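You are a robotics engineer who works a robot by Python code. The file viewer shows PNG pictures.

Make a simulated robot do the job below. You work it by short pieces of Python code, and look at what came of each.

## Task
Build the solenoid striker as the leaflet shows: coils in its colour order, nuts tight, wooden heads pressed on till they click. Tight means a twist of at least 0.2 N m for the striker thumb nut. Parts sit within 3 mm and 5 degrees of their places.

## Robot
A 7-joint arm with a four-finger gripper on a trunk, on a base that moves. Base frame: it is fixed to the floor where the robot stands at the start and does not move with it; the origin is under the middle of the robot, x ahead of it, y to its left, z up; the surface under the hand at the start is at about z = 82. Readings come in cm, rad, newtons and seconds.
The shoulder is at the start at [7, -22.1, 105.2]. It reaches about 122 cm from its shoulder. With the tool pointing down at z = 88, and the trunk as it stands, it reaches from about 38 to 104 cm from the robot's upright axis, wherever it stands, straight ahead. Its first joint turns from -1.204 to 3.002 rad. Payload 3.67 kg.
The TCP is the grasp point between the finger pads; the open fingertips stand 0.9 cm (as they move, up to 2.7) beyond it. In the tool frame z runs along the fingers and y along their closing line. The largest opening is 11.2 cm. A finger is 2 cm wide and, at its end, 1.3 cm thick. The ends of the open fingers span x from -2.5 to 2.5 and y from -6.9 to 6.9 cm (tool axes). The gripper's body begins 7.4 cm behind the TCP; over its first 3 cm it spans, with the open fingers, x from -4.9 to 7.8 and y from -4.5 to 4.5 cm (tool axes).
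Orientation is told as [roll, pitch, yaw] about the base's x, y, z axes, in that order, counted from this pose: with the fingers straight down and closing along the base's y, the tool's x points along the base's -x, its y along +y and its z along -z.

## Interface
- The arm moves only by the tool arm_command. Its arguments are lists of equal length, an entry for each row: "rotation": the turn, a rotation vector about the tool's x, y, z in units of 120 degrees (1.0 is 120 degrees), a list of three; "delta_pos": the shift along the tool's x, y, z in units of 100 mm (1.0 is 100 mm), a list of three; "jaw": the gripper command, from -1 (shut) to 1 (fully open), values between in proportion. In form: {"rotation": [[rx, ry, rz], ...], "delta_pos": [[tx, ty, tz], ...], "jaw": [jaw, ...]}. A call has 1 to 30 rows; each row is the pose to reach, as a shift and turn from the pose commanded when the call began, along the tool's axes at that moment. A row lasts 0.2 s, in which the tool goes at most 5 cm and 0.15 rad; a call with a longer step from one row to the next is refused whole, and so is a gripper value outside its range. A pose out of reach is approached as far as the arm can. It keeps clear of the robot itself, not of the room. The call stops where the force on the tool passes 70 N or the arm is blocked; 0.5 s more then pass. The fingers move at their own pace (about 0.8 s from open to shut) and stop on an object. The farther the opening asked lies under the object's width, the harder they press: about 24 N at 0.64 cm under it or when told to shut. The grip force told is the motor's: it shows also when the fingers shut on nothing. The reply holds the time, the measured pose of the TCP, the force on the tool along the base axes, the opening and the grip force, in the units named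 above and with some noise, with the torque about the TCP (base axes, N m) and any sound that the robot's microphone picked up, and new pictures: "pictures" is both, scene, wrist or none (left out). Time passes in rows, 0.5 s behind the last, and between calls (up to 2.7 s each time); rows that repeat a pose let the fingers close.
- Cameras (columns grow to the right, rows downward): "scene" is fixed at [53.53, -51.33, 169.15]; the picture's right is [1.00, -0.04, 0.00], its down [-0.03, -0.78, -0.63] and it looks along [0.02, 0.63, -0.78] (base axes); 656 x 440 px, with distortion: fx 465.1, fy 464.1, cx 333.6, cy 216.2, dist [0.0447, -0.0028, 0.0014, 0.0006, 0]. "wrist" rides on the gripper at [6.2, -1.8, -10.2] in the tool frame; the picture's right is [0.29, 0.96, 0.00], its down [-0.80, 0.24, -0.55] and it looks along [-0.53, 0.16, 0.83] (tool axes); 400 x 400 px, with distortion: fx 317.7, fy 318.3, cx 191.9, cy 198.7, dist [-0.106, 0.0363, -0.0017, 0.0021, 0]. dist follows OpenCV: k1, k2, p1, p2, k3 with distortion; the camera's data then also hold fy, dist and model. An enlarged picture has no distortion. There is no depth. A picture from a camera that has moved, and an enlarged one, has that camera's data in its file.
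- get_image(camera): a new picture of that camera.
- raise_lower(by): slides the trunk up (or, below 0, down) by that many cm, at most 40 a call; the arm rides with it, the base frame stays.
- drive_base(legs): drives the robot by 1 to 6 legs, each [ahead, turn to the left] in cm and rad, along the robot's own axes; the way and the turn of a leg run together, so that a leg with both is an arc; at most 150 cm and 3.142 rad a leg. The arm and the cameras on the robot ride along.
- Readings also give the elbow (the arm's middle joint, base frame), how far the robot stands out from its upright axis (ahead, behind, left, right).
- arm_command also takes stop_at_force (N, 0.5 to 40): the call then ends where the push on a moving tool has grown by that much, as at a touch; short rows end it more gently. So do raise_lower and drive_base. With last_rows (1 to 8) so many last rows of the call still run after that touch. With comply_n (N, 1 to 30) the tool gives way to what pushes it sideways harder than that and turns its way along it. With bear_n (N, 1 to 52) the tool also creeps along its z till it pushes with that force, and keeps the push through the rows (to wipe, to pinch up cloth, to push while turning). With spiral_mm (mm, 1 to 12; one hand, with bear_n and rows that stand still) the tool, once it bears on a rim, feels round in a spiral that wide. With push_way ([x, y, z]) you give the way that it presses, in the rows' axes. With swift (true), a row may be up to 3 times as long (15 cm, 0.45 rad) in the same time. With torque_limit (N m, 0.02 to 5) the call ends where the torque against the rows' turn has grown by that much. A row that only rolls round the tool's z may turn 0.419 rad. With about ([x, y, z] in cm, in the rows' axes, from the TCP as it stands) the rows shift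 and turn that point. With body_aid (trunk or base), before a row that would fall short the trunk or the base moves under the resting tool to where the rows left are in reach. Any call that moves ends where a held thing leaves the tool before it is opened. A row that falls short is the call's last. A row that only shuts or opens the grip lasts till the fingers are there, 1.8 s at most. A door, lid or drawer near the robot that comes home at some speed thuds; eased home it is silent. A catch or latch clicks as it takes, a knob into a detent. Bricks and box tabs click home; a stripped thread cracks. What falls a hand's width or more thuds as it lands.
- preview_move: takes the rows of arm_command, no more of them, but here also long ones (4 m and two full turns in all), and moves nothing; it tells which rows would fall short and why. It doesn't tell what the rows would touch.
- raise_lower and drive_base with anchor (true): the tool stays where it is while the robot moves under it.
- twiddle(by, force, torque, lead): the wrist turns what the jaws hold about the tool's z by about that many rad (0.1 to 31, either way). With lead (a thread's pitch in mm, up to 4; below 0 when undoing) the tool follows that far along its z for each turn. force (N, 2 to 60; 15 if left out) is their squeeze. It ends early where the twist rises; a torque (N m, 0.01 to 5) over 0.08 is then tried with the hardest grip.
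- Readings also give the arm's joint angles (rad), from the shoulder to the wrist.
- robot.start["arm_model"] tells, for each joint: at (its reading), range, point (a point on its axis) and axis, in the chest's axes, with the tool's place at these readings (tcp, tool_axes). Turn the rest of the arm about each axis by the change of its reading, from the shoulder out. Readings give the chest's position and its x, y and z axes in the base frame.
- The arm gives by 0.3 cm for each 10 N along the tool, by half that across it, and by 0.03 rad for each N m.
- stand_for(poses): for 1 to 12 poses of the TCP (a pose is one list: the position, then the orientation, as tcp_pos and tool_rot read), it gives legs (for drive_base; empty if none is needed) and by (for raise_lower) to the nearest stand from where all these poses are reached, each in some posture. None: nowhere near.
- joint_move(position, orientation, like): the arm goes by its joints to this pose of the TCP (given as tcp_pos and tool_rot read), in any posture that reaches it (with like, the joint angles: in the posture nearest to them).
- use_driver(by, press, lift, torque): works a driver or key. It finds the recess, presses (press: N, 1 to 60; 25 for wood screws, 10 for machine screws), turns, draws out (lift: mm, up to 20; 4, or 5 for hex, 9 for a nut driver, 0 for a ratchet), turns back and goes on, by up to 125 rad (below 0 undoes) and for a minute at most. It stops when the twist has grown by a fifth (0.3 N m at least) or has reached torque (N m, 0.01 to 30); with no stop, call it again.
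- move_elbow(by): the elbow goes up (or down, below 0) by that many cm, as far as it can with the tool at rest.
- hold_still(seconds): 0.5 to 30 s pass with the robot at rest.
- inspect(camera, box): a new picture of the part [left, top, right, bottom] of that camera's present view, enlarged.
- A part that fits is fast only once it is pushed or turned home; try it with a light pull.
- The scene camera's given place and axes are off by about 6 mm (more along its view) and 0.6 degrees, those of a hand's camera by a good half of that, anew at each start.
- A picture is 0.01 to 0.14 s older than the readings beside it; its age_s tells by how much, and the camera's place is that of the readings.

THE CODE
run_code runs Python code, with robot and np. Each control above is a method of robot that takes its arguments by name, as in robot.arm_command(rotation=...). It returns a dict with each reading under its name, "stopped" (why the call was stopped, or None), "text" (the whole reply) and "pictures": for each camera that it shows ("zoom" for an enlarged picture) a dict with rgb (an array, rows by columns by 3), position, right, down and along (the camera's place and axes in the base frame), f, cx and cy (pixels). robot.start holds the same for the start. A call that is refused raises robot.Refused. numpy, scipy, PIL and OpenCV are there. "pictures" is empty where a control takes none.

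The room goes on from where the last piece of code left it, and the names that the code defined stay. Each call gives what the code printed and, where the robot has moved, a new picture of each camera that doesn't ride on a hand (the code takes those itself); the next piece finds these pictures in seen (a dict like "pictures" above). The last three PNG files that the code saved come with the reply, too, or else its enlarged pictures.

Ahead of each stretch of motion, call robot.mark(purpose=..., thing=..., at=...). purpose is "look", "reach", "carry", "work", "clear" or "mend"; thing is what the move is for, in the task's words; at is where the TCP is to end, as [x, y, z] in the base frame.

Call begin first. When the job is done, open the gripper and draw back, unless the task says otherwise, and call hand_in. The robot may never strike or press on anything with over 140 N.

Request:
begin()

```text
The code runs in /workdir/runs/start0.
clock: 0.0
tcp_pos: [48.29, 23.75, 109.62]
tool_rot: [0.002, 0.0, 0.0]
ft_force: [-0.6, -0.1, 0.7]
torque: [-0.04, -0.01, 0.01]
width: 11.21
gripper_force: 0.0
joint angles: [2.136, 0.11, 1.578, 1.819, 2.133, 1.503, -1.449]
elbow: [51.0, -24.04, 133.1]
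trunk travel left (down, up): [-50.0, 34.0]
robot x, y, heading: [0.03, 0.23, 0.002]
stands out: [59.5, 28.0, 31.7, 31.0]
chest position: [0.07, -0.01, 105.21]
chest axes: [[1.0, 0.0, -0.0002], [0.0, 1.0, 0.0001], [0.0002, -0.0001, 1.0]]
at 0 s; pictures: scene
```

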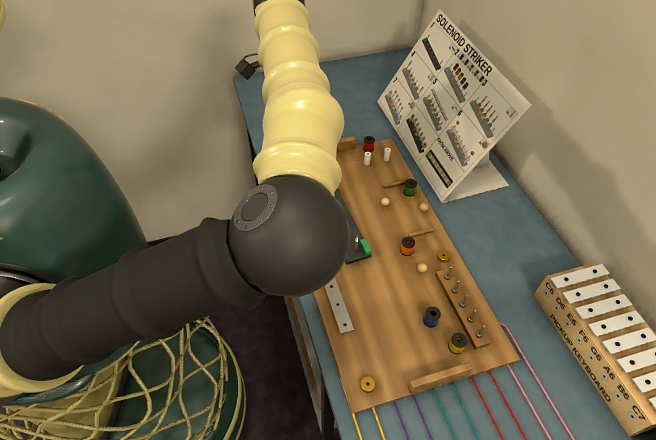

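```python
from PIL import Image
import os
def save(p,name,scale=1):
    im=Image.fromarray(p['rgb'] if isinstance(p,dict) else p)
    if scale!=1: im=im.resize((int(im.width*scale),int(im.height*scale)),Image.LANCZOS)
    im.save(name)
print(robot.start.keys())
print({k:v for k,v in robot.start['pictures']['scene'].items() if k!='rgb'})
print(robot.start['arm_model'])
r=robot.inspect(camera='scene',box=[370,0,540,210]); z1=r['pictures']['zoom']; save(z1,'a.png')
print(z1['rgb'].shape,{k:v for k,v in z1.items() if k!='rgb'})
r=robot.inspect(camera='scene',box=[300,120,540,420]); z2=r['pictures']['zoom']; save(z2,'b.png')
r=robot.get_image(camera='wrist'); w0=r['pictures']['wrist']; save(w0,'c.png',2)
print(r['text'])
print({k:v for k,v in w0.items() if k!='rgb'})
```

```text
dict_keys(['stopped', 'text', 'clock', 'tcp_pos', 'tool_rot', 'ft_force', 'torque', 'width', 'gripper_force', 'joint angles', 'elbow', 'trunk travel left (down, up)', 'robot x, y, heading', 'stands out', 'chest position', 'chest axes', 'pictures', 'arm_model'])
{'position': array([ 53.53, -51.33, 169.15]), 'right': array([ 0.9993, -0.0361,  0.    ]), 'down': array([-0.0281, -0.7763, -0.6298]), 'along': array([ 0.0227,  0.6294, -0.7768]), 'f': 465.1, 'cx': 333.6, 'cy': 216.2, 'fy': 464.1, 'dist': array([ 0.0447, -0.0028,  0.0014,  0.0006,  0.    ]), 'model': 'radial', 'age_s': 0.036}
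{'at': [2.13628, 0.10926, 1.57813, 1.81863, 2.13279, 1.50255, -1.44897], 'range': [[-1.15192, 2.96706], [-0.40143, 2.56563], [-2.56563, 2.56563], [0.03491, 2.51327], [-2.86234, 2.86234], [-2.00713, 2.00713], [-3.00197, 3.00197]], 'point': [[6.98, -13.6, 0.01], [6.98, -22.13, 0.01], [20.07, -23.83, 8.32], [50.94, -24.17, 27.95], [52.15, -8.45, 28.85], [48.22, 23.88, 26.63], [48.22, 23.88, 21.13]], 'axis': [[0.0, -1.0, 0.0001], [0.5359, -0.0001, -0.8443], [0.8392, -0.1089, 0.5327], [-0.5366, -0.0072, 0.8438], [-0.1204, 0.9904, -0.0681], [-0.9927, -0.1207, -0.0008], [0.0008, 0.0001, -1.0]], 'slides': [False, False, False, False, False, False, False], 'tcp': [48.24, 23.88, 4.48], 'tool_axes': [[-1.0, 0.0007, -0.0008], [0.0007, 1.0, 0.0001], [0.0008, 0.0001, -1.0]]}
(444, 656, 3) {'position': array([ 53.53, -51.33, 169.15]), 'right': array([ 0.9993, -0.0361,  0.    ]), 'down': array([-0.0281, -0.7763, -0.6298]), 'along': array([ 0.0227,  0.6294, -0.7768]), 'f': 988.5, 'cx': 72.3, 'cy': 456.9, 'age_s': 0.036}
taken
{'position': array([ 42.07,  21.94, 119.85]), 'right': array([-0.2874,  0.9578,  0.0011]), 'down': array([0.7964, 0.2384, 0.5557]), 'along': array([ 0.5321,  0.1606, -0.8313]), 'f': 317.7, 'cx': 191.9, 'cy': 198.7, 'fy': 318.3, 'dist': array([-0.106 ,  0.0363, -0.0017,  0.0021,  0.    ]), 'model': 'radial', 'age_s': 0.041}
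at 0 s; pictures: a.png, b.png, c.png
```

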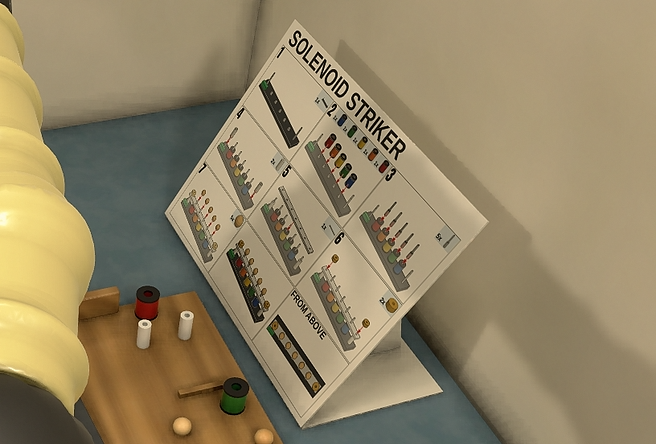

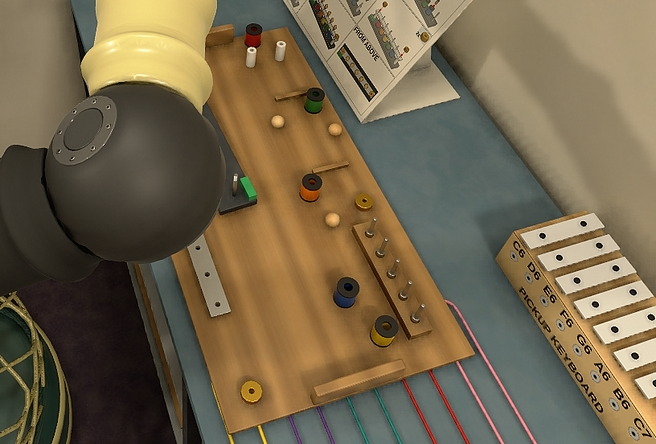

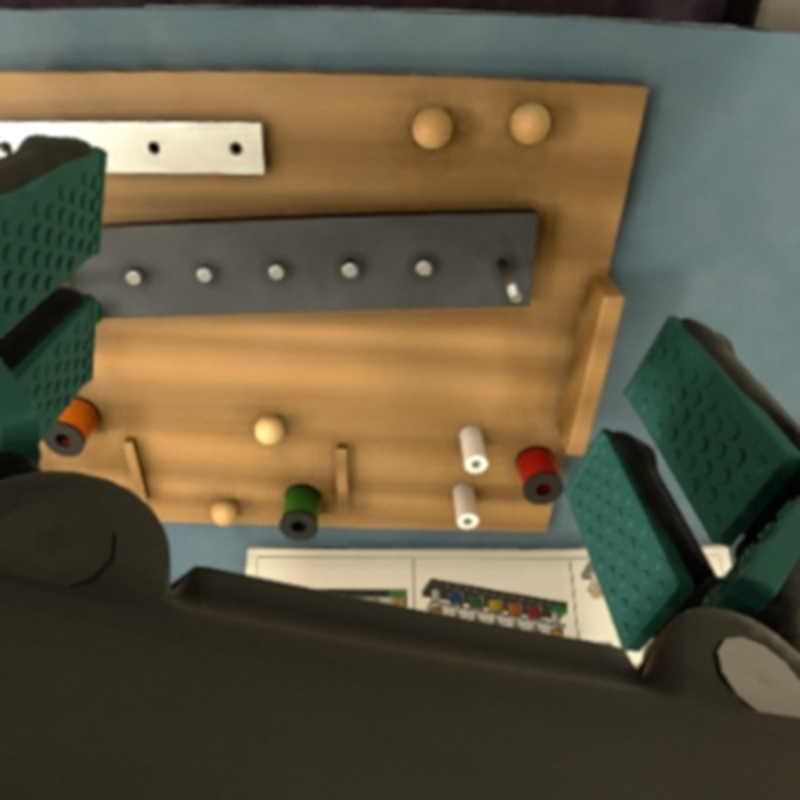

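```python
import cv2
def zoom(cam,box):
    return robot.inspect(camera=cam,box=[float(b) for b in box])['pictures']['zoom']
def ray(p,u,v):
    if 'dist' in p and p.get('dist') is not None:
        K=np.array([[p['f'],0,p['cx']],[0,p.get('fy',p['f']),p['cy']],[0,0,1]])
        x,y=cv2.undistortPoints(np.array([[[u,v]]],float),K,np.array(p['dist']))[0,0]
    else:
        x=(u-p['cx'])/p['f']; y=(v-p['cy'])/p.get('fy',p['f'])
    d=x*np.array(p['right'])+y*np.array(p['down'])+np.array(p['along'])
    return d/np.linalg.norm(d)
def onz(p,u,v,z):
    d=ray(p,u,v); o=np.array(p['position']); return o+d*(z-o[2])/d[2]
def proj(p,P):
    P=np.atleast_2d(np.array(P,float))-np.array(p['position'])
    x=P@np.array(p['right']);y=P@np.array(p['down']);z=P@np.array(p['along'])
    x=x/z;y=y/z
    if p.get('dist') is not None:
        k1,k2,p1,p2,k3=p['dist']; r2=x*x+y*y; s=1+k1*r2+k2*r2*r2+k3*r2**3
        x,y=x*s+2*p1*x*y+p2*(r2+2*x*x), y*s+p1*(r2+2*y*y)+2*p2*x*y
    return np.stack([p['f']*x+p['cx'],p.get('fy',p['f'])*y+p['cy']],-1)
def tri(obs):
    A=np.zeros((3,3));b=np.zeros(3)
    for p,u,v in obs:
        d=ray(p,u,v);M=np.eye(3)-np.outer(d,d);A+=M;b+=M@np.array(p['position'])
    P=np.linalg.solve(A,b)
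    res=[np.linalg.norm(np.cross(P-np.array(p['position']),ray(p,u,v))) for p,u,v in obs]
    return P,res
s0=robot.start['pictures']['scene']
za=zoom('scene',[410,20,520,94]); save(za,'a.png',2)
zb=zoom('scene',[385,75,495,149]); save(zb,'b.png',2)
zc=zoom('scene',[400,125,510,199]); save(zc,'c.png',2)
print(za['f'],za['rgb'].shape)
```

```text
2798.1 (444, 656, 3)
at 0 s; pictures: a.png, b.png, c.png
```

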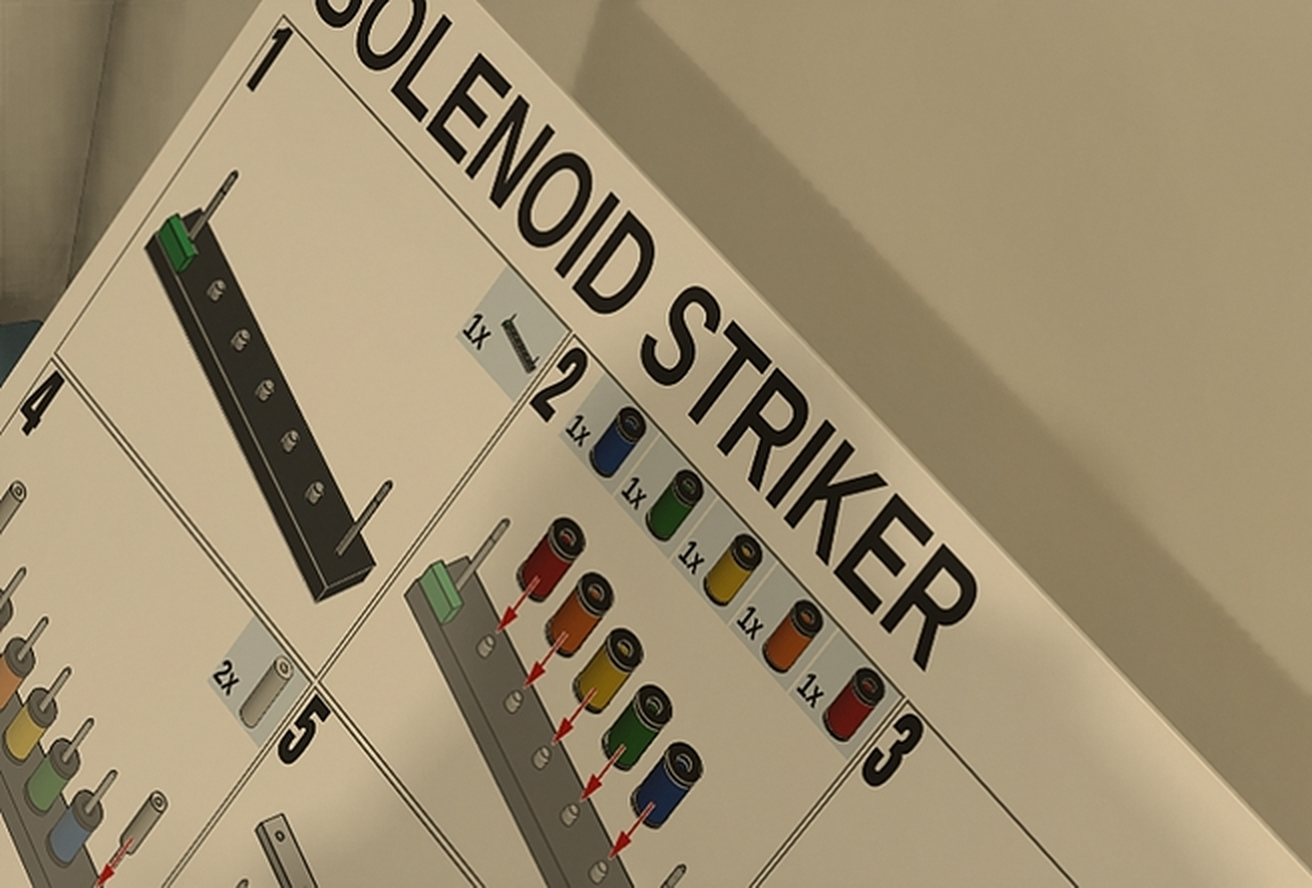

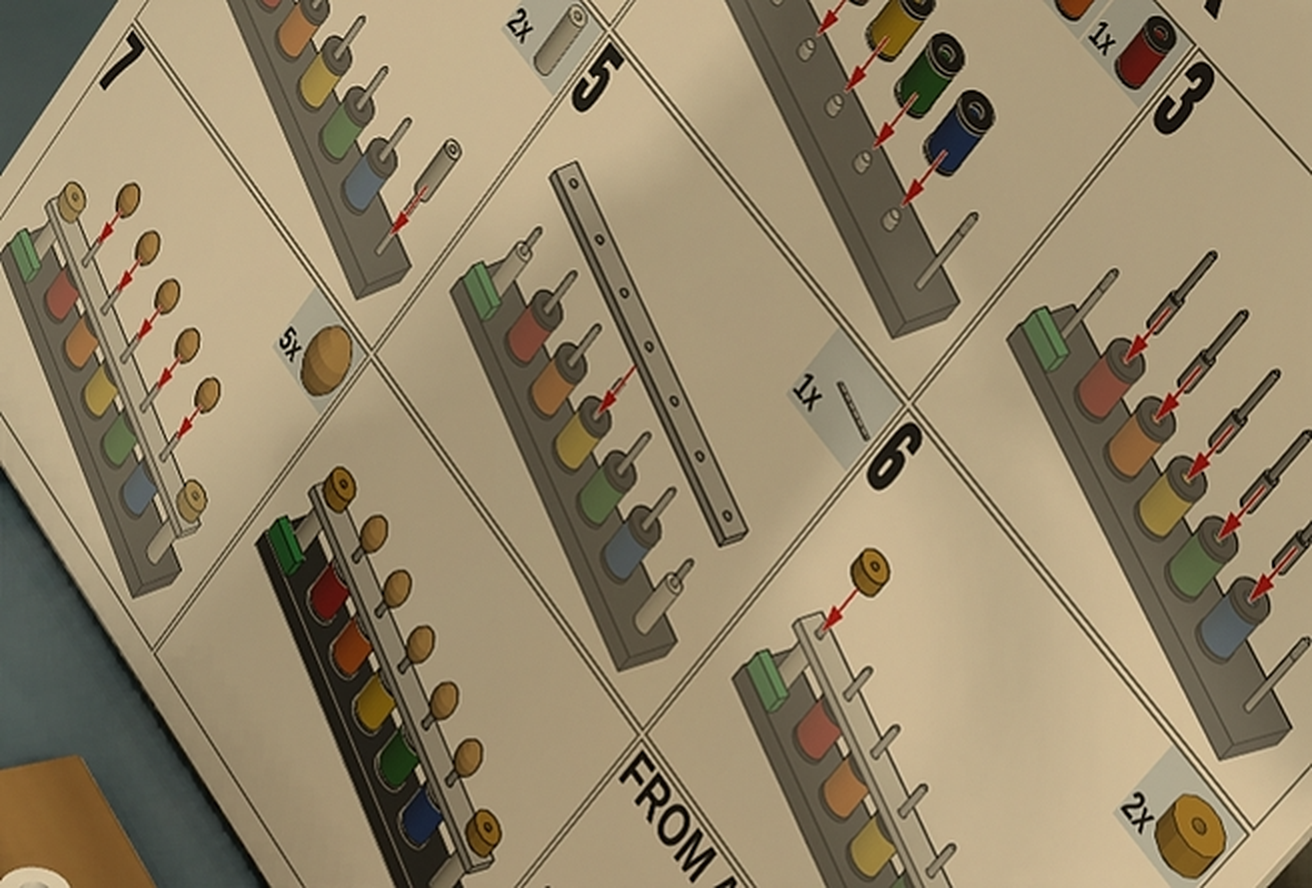

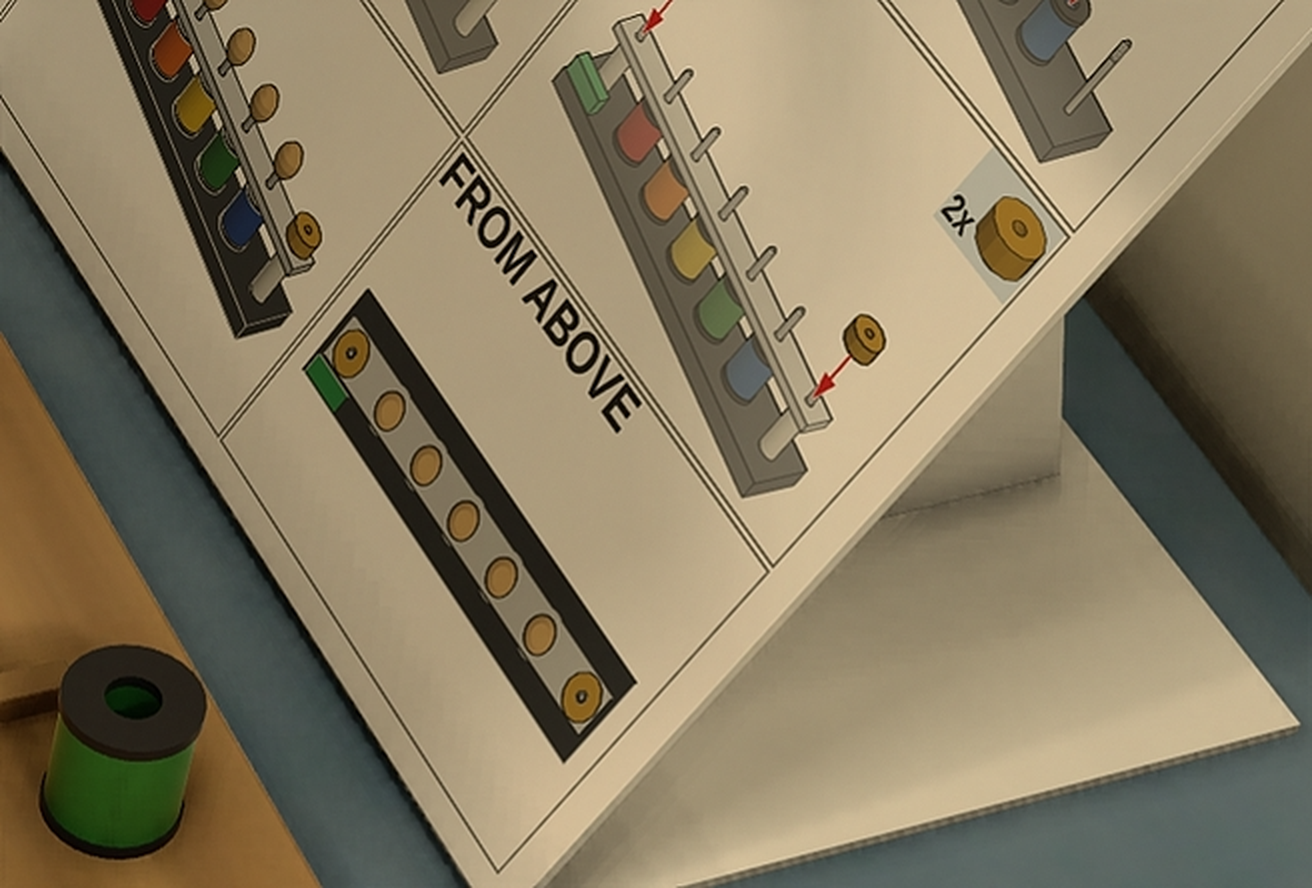

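```python
za=zoom('scene',[440,75,550,149]); save(za,'a.png',2)
zb=zoom('scene',[400,250,510,360]); save(zb,'b.png',2)
zc=zoom('scene',[335,200,445,280]); save(zc,'c.png',2)
print(zb['f'],zb['rgb'].shape)
```

```text
1881.9 (444, 656, 3)
at 0 s; pictures: a.png, b.png, c.png
```

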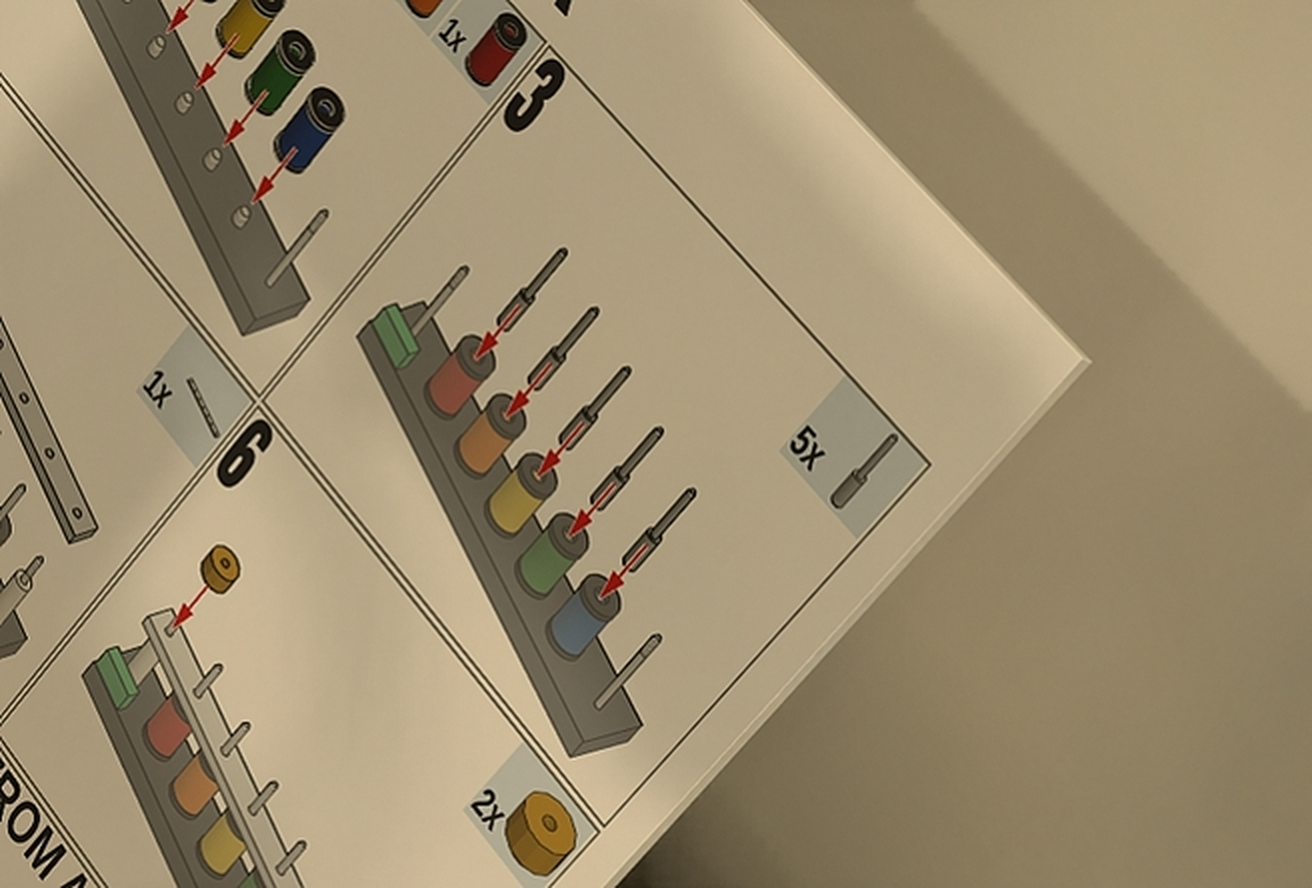

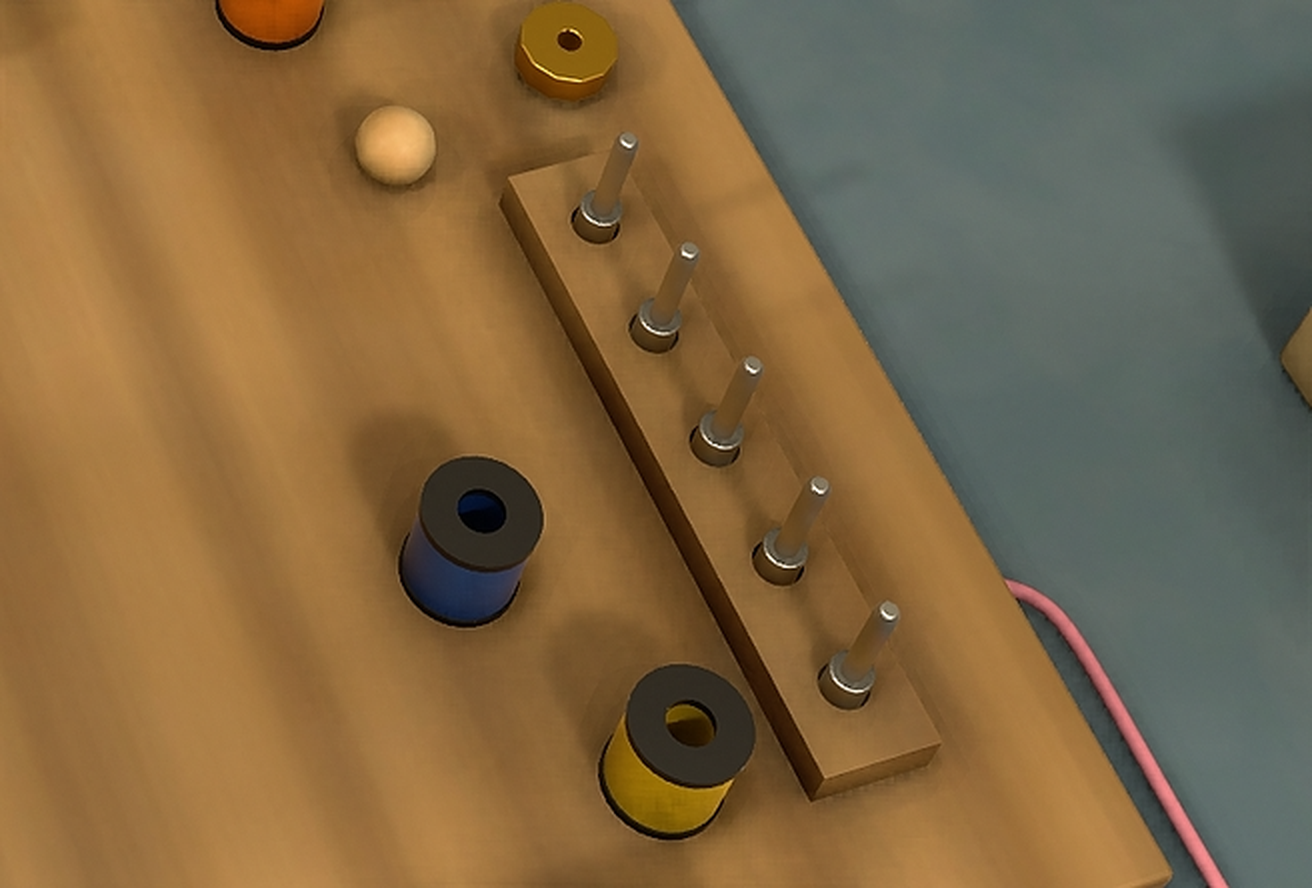

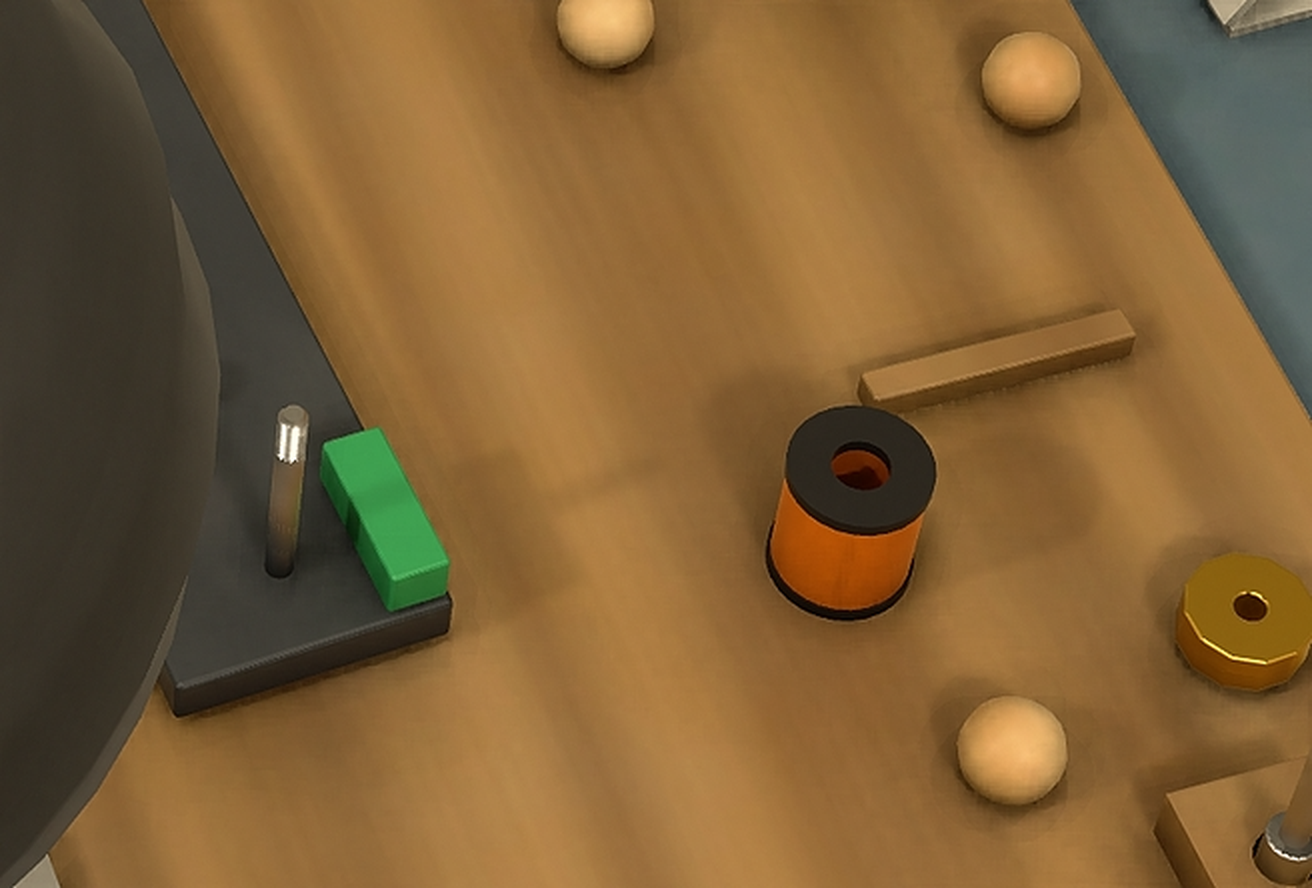

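```python
wa=zoom('wrist',[150,70,290,210]); save(wa,'a.png',2)
wb=zoom('wrist',[20,60,160,200]); save(wb,'b.png',2)
wc=zoom('wrist',[200,190,300,290]); save(wc,'c.png',2)
print(wa['f'],wa['rgb'].shape,{k:v for k,v in wa.items() if k!='rgb'})
```

```text
888.1 (400, 400, 3) {'position': array([ 42.07,  21.94, 119.85]), 'right': array([-0.2874,  0.9578,  0.0011]), 'down': array([0.7964, 0.2384, 0.5557]), 'along': array([ 0.5321,  0.1606, -0.8313]), 'f': 888.1, 'cx': 119.6, 'cy': 367.6, 'age_s': 0.041}
at 0 s; pictures: a.png, b.png, c.png
```

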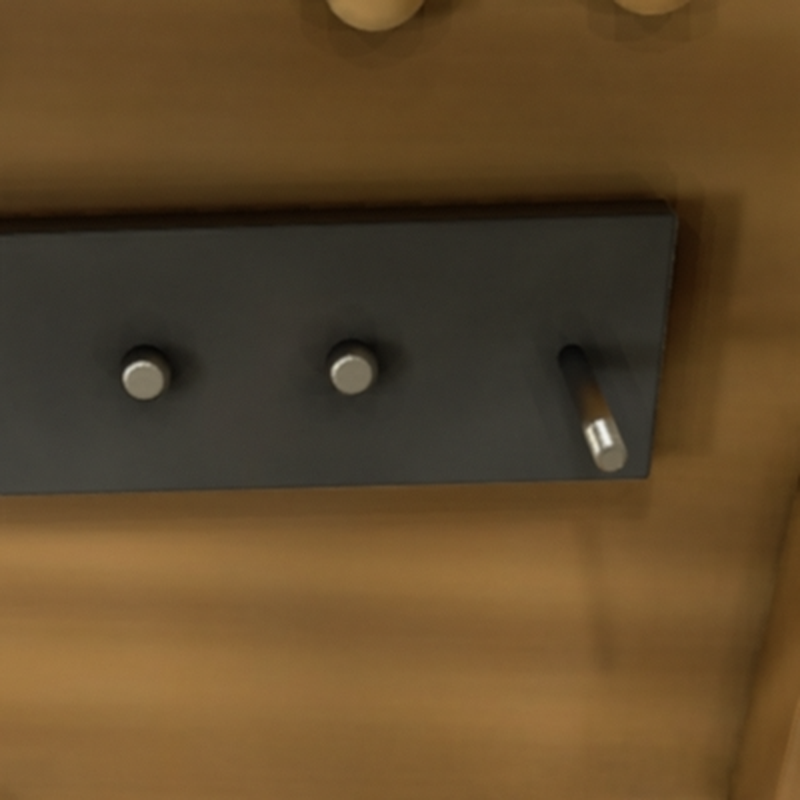

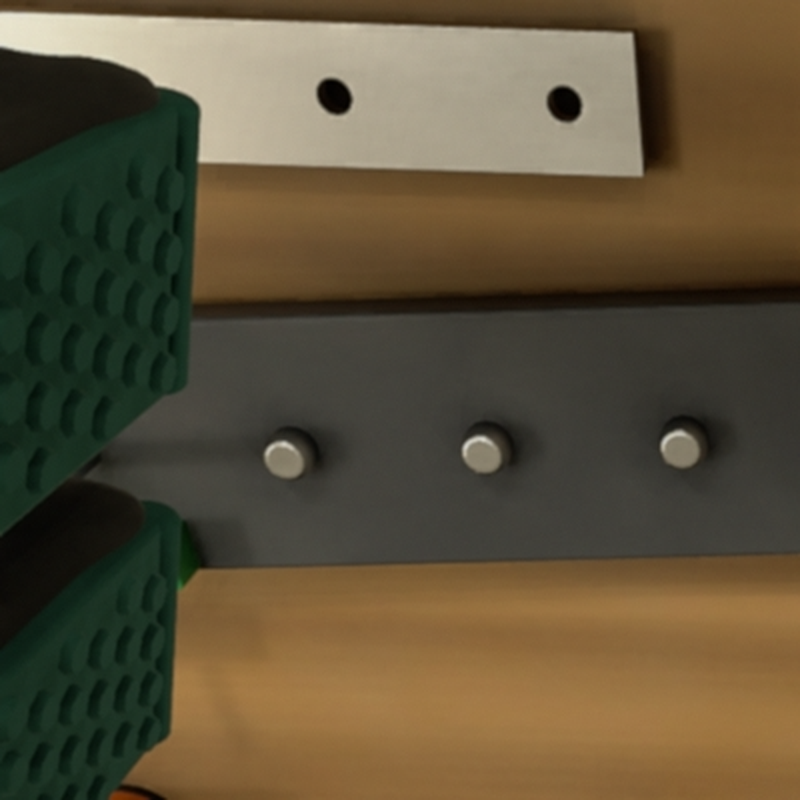

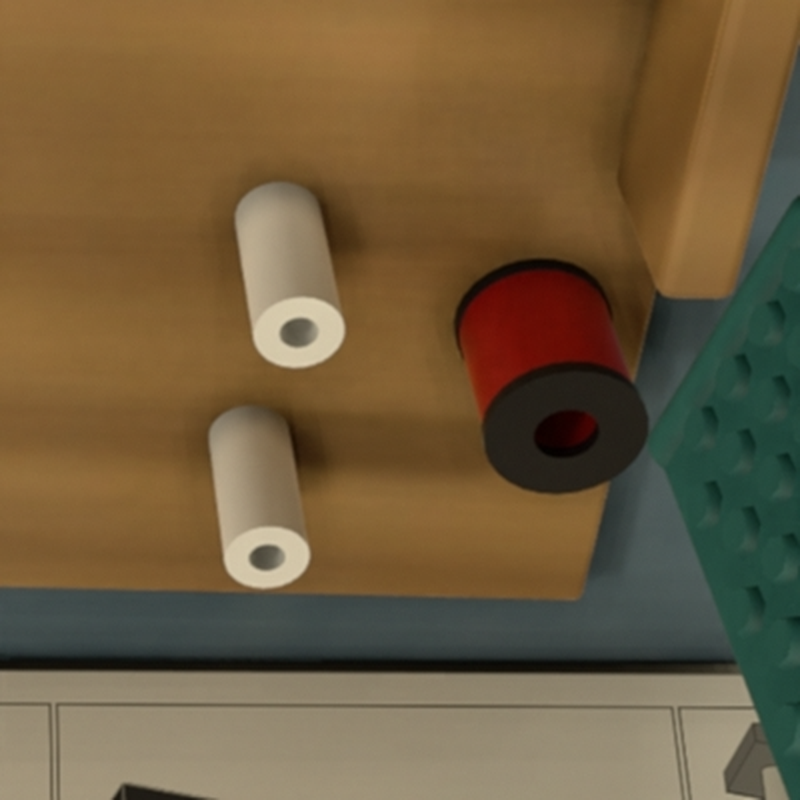

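```python
sa=zoom('scene',[330,130,440,204]); save(sa,'a.png',2)
sb=zoom('scene',[300,270,410,344]); save(sb,'b.png',2)
sc=zoom('scene',[335,340,445,414]); save(sc,'c.png',2)
sd=zc
```

```text
at 0 s; pictures: a.png, b.png, c.png
```

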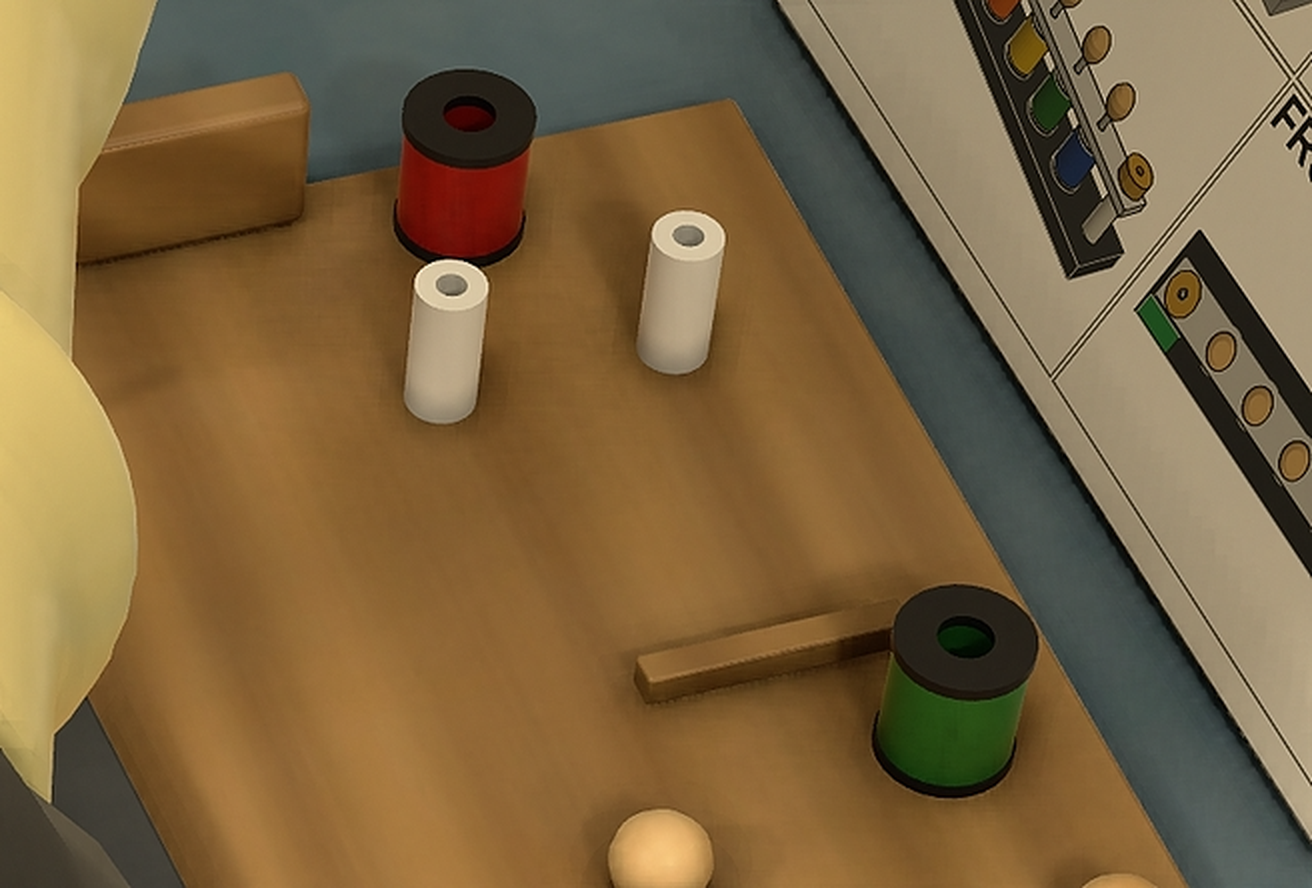

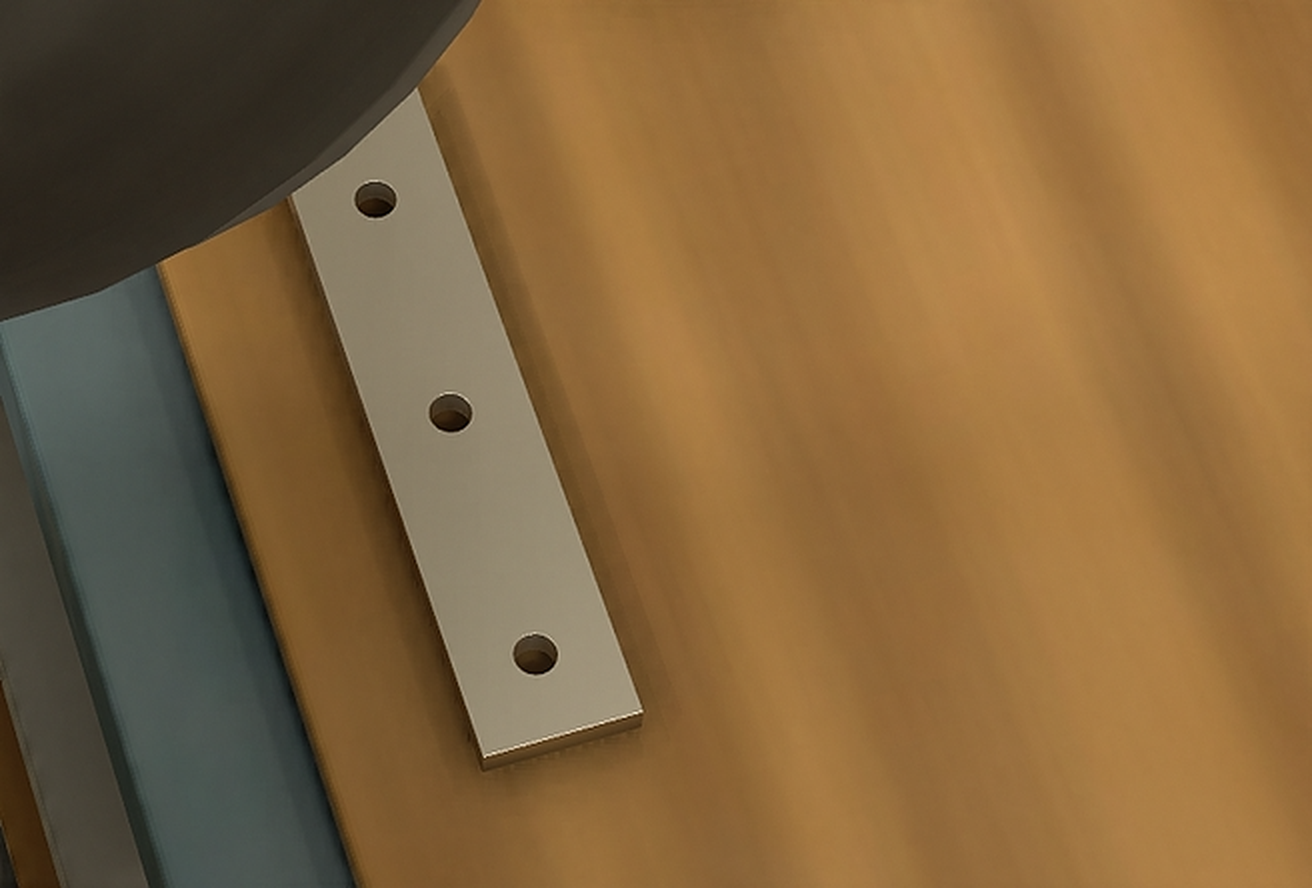

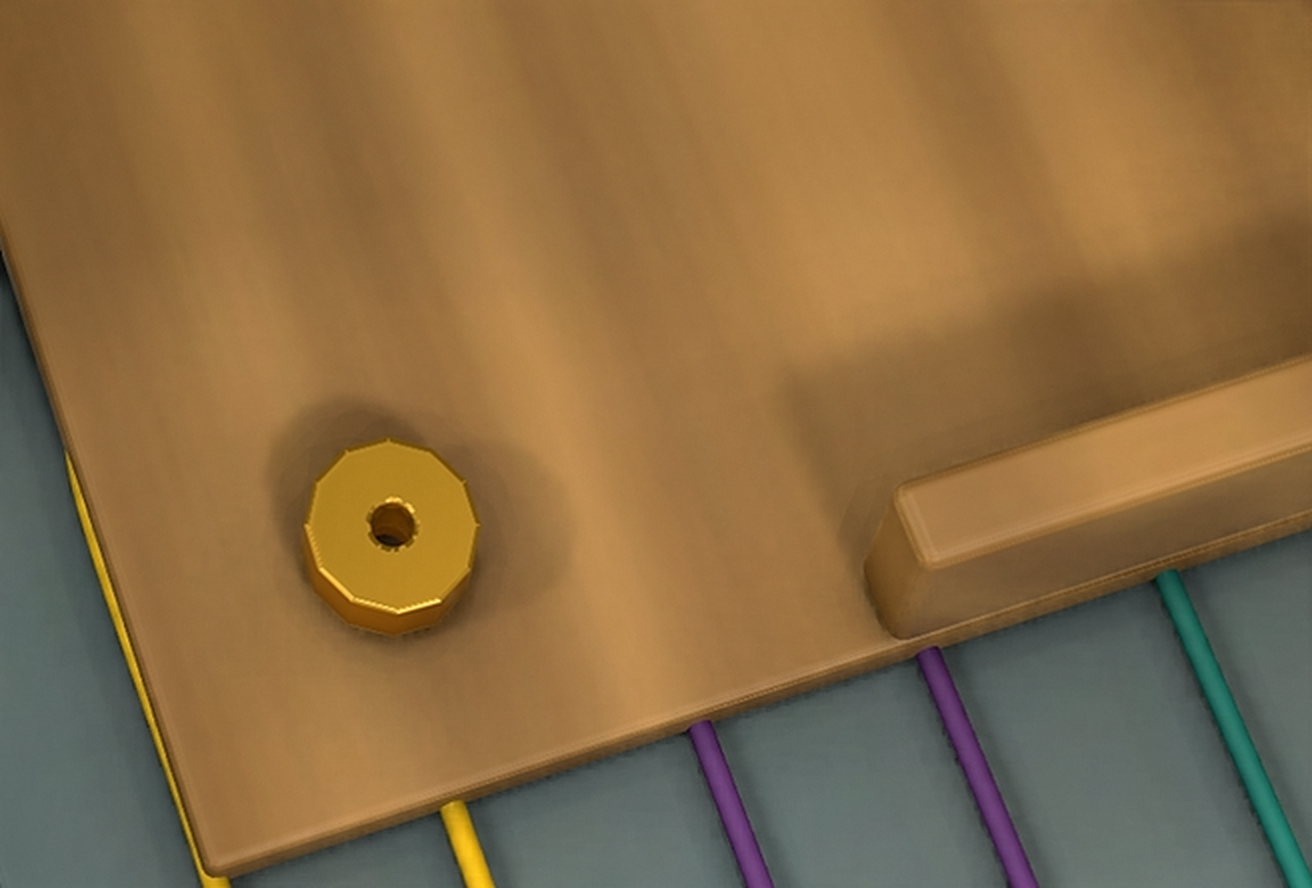

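```python
def D(p,u,v,s=2): return (p,(u+0.5)/s-0.5,(v+0.5)/s-0.5)
pts={'red':[D(sa,469.5,114.5),D(wc,566,431)],'sp1':[D(sa,451,284),D(wc,299,332)],'sp2':[D(sa,688,235),D(wc,266,557)],
'green':[D(sa,965,637),D(w0,299,526)],'ball':[D(sa,661,860),D(w0,269,430)],'orange':[D(sd,861,465),D(w0,63,440)],'corner':[D(sa,733,100),D(wc,581,598)],
'ball2':[D(sd,1031,80),D(w0,224,513)]}
for k,o in pts.items():
    P,res=tri(o); print(k,P.round(2),np.round(res,2))
for z in (82,82.5,83,83.5,84):
    Q=[onz(*D(wb,289,458),z),onz(*D(wb,485,453),z),onz(*D(wb,682,448),z),onz(*D(wa,144,379),z),onz(*D(wa,351,373),z)]
    print(z,np.round(Q,2).tolist(),np.linalg.norm(np.diff(Q,axis=0),axis=1).round(2))
```

```text
red [66.26 40.27 87.88] [0.31 0.31]
sp1 [65.5  35.12 87.79] [0.38 0.38]
sp2 [70.66 36.53 87.68] [0.33 0.33]
green [75.19 25.35 86.91] [0.37 0.37]
ball [68.93 21.62 84.64] [0.48 0.48]
orange [72.46  8.25 86.46] [0.5 0.5]
corner [72.8  44.36 84.5 ] [0.32 0.32]
ball2 [77.9  19.75 84.49] [0.47 0.47]
82 [[62.0, 11.12, 82.0], [60.55, 15.53, 82.0], [59.1, 19.95, 82.0], [57.63, 24.39, 82.0], [56.15, 28.83, 82.0]] [4.65 4.66 4.68 4.68]
82.5 [[61.74, 11.26, 82.5], [60.31, 15.62, 82.5], [58.87, 19.98, 82.5], [57.42, 24.36, 82.5], [55.97, 28.74, 82.5]] [4.59 4.59 4.61 4.61]
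83 [[61.48, 11.4, 83.0], [60.06, 15.7, 83.0], [58.65, 20.01, 83.0], [57.22, 24.33, 83.0], [55.78, 28.65, 83.0]] [4.52 4.53 4.55 4.55]
83.5 [[61.21, 11.55, 83.5], [59.82, 15.79, 83.5], [58.42, 20.03, 83.5], [57.01, 24.3, 83.5], [55.59, 28.56, 83.5]] [4.46 4.47 4.49 4.49]
84 [[60.95, 11.69, 84.0], [59.58, 15.87, 84.0], [58.2, 20.06, 84.0], [56.81, 24.26, 84.0], [55.41, 28.46, 84.0]] [4.4  4.41 4.43 4.43]
at 0 s; pictures: none, as the robot has not moved
```

```python
from scipy.spatial.transform import Rotation as Rot
from scipy.optimize import least_squares
from scipy import ndimage as ndi
R0=np.diag([-1.,1,-1])
def Rtool(rpy): return Rot.from_euler('xyz',rpy).as_matrix()@R0
CAL={'scene':np.zeros(6),'wrist':np.zeros(6)}
def camname(p): return 'scene' if p['position'][2]>160 else 'wrist'
def cor(p,cal=None):
    c=(cal or CAL)[camname(p)]
    M=np.stack([p['right'],p['down'],p['along']],1)
    U,_,Vt=np.linalg.svd(M); M=U@Vt
    q=dict(p); q['position']=np.array(p['position'])+M@c[:3]
    M2=M@Rot.from_rotvec(c[3:]).as_matrix()
    q['right'],q['down'],q['along']=M2[:,0],M2[:,1],M2[:,2]
    return q
def samp(p,uv,rgb=None):
    im=(p['rgb'] if rgb is None else rgb).astype(np.float32)
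    return cv2.remap(im,uv[...,0].astype(np.float32),uv[...,1].astype(np.float32),cv2.INTER_CUBIC,borderMode=cv2.BORDER_CONSTANT)
def ortho(p,c,z,half,n=800,ang=0,grid=None):
    hx,hy=half if hasattr(half,'__len__') else (half,half)
    nx=n; ny=int(n*hy/hx)
    a=np.array([np.cos(ang),np.sin(ang)]); l=np.array([-a[1],a[0]])
    X,Y=np.meshgrid(np.linspace(-hx,hx,nx),np.linspace(hy,-hy,ny))
    P=np.stack([c[0]+X*a[0]+Y*l[0],c[1]+X*a[1]+Y*l[1],np.full_like(X,z)],-1)
    uv=proj(p,P.reshape(-1,3)).reshape(ny,nx,2)
    im=np.clip(samp(p,uv),0,255).astype(np.uint8)
    if grid:
        for g in np.arange(-int(hx/grid)*grid,hx,grid):
            x=int((g+hx)/(2*hx)*(nx-1)); cv2.line(im,(x,0),(x,ny),(0,255,255),1); cv2.putText(im,'%g'%g,(x+2,12),0,0.4,(255,255,255),1)
        for g in np.arange(-int(hy/grid)*grid,hy,grid):
            y=int((hy-g)/(2*hy)*(ny-1)); cv2.line(im,(0,y),(nx,y),(0,255,255),1); cv2.putText(im,'%g'%g,(2,y-2),0,0.4,(255,255,255),1)
    return im
def fitcirc(p,c,r,band=0.12,sign=0,arc=None,n=90,fixr=False,iters=3,normal=None,chan=None):
    """horizontal circle at height c[2]; sign>0: brighter outside. arc=(a0,a1) degrees in base frame"""
    c=np.array(c,float)
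    e1,e2=np.array([1.,0,0]),np.array([0,1.,0])
    if normal is not None:
        nn=np.array(normal)/np.linalg.norm(normal); e1=e1-nn*(e1@nn); e1/=np.linalg.norm(e1); e2=np.cross(nn,e1)
    if arc is None: th=np.linspace(0,2*np.pi,n,endpoint=False)
    else:
        arcs=arc if hasattr(arc[0],'__len__') else [arc]
        th=np.concatenate([np.radians(np.linspace(a0,a1,n//len(arcs))) for a0,a1 in arcs])
    dirs=np.cos(th)[:,None]*e1+np.sin(th)[:,None]*e2
    for it in range(iters):
        b=band if it==0 else band*0.6
        rr=np.linspace(r-b,r+b,61)
        P=c+dirs[:,None,:]*rr[None,:,None]
        uv=proj(p,P.reshape(-1,3)).reshape(len(th),61,2)
        S=samp(p,uv)
        G=ndi.gaussian_filter1d(S,2.0,axis=1,order=1,mode='nearest')
        if chan is not None: g=G@np.array(chan,float)
        else: g=np.linalg.norm(G,axis=2) if sign==0 else sign*G.sum(2)
        H,W=p['rgb'].shape[:2]
        ok=((uv[...,0]>1)&(uv[...,0]<W-2)&(uv[...,1]>1)&(uv[...,1]<H-2)).all(1)
        k=g[:,2:-2].argmax(1)+2; i=np.arange(len(th))
        den=g[i,k-1]-2*g[i,k]+g[i,k+1]; off=np.clip(0.5*(g[i,k-1]-g[i,k+1])/np.where(np.abs(den)<1e-6,-1e-6,den),-1,1)
        re=rr[k]+off*(rr[1]-rr[0]); w=g[i,k]; ok&=w>0.2*np.median(w[ok]) if ok.any() else ok
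        xy=np.stack([np.cos(th),np.sin(th)],1)*re[:,None]; xy=xy[ok]
        f=lambda q:np.hypot(xy[:,0]-q[0],xy[:,1]-q[1])-(r if fixr else q[2])
        s=least_squares(f,[0,0,r],loss='cauchy',f_scale=0.012)
        E=c+xy[:,:1]*e1+xy[:,1:]*e2
        c=c+s.x[0]*e1+s.x[1]*e2; r=r if fixr else s.x[2]
    res=f(s.x)
    return dict(c=c,r=r,mad=float(np.median(np.abs(res))),inl=float((np.abs(res)<0.025).mean()),uv=proj(p,c)[0],E=E,e=(e1,e2),p=p)
def tile(f,size=260,label=''):
    p=f['p']; th=np.linspace(0,2*np.pi,48,endpoint=False)
    C=proj(p,f['c']+f['r']*(np.cos(th)[:,None]*f['e'][0]+np.sin(th)[:,None]*f['e'][1]))
    u,v=f['uv']; h=np.abs(C-f['uv']).max()*1.6; s=size/(2*h)
    M=np.array([[s,0,size/2-s*u],[0,s,size/2-s*v]]); im=cv2.warpAffine(p['rgb'],M,(size,size),flags=cv2.INTER_CUBIC)
    for q in C: cv2.circle(im,tuple(np.round(M[:,:2]@q+M[:,2]).astype(int)),1,(0,255,0),-1)
    cv2.circle(im,(size//2,size//2),2,(255,0,255),-1); cv2.putText(im,label,(3,14),0,0.5,(255,255,0),1)
    return im
def sheet(ims,name,cols=5):
    h,w=ims[0].shape[:2]; ims=list(ims)
    while len(ims)%cols: ims.append(np.zeros((h,w,3),np.uint8))
    save(np.vstack([np.hstack(ims[i:i+cols]) for i in range(0,len(ims),cols)]),name)
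ANG=np.radians(18.2)
save(ortho(z2,(65,12),83.3,(22,38),n=700,ang=ANG,grid=5),'a.png')
save(ortho(w0,(65,12),83.3,(22,38),n=700,ang=ANG,grid=5),'b.png')
save(zoom('wrist',[0,60,200,260]),'c.png',2)
```

```text
at 0 s; pictures: a.png, b.png, c.png
```

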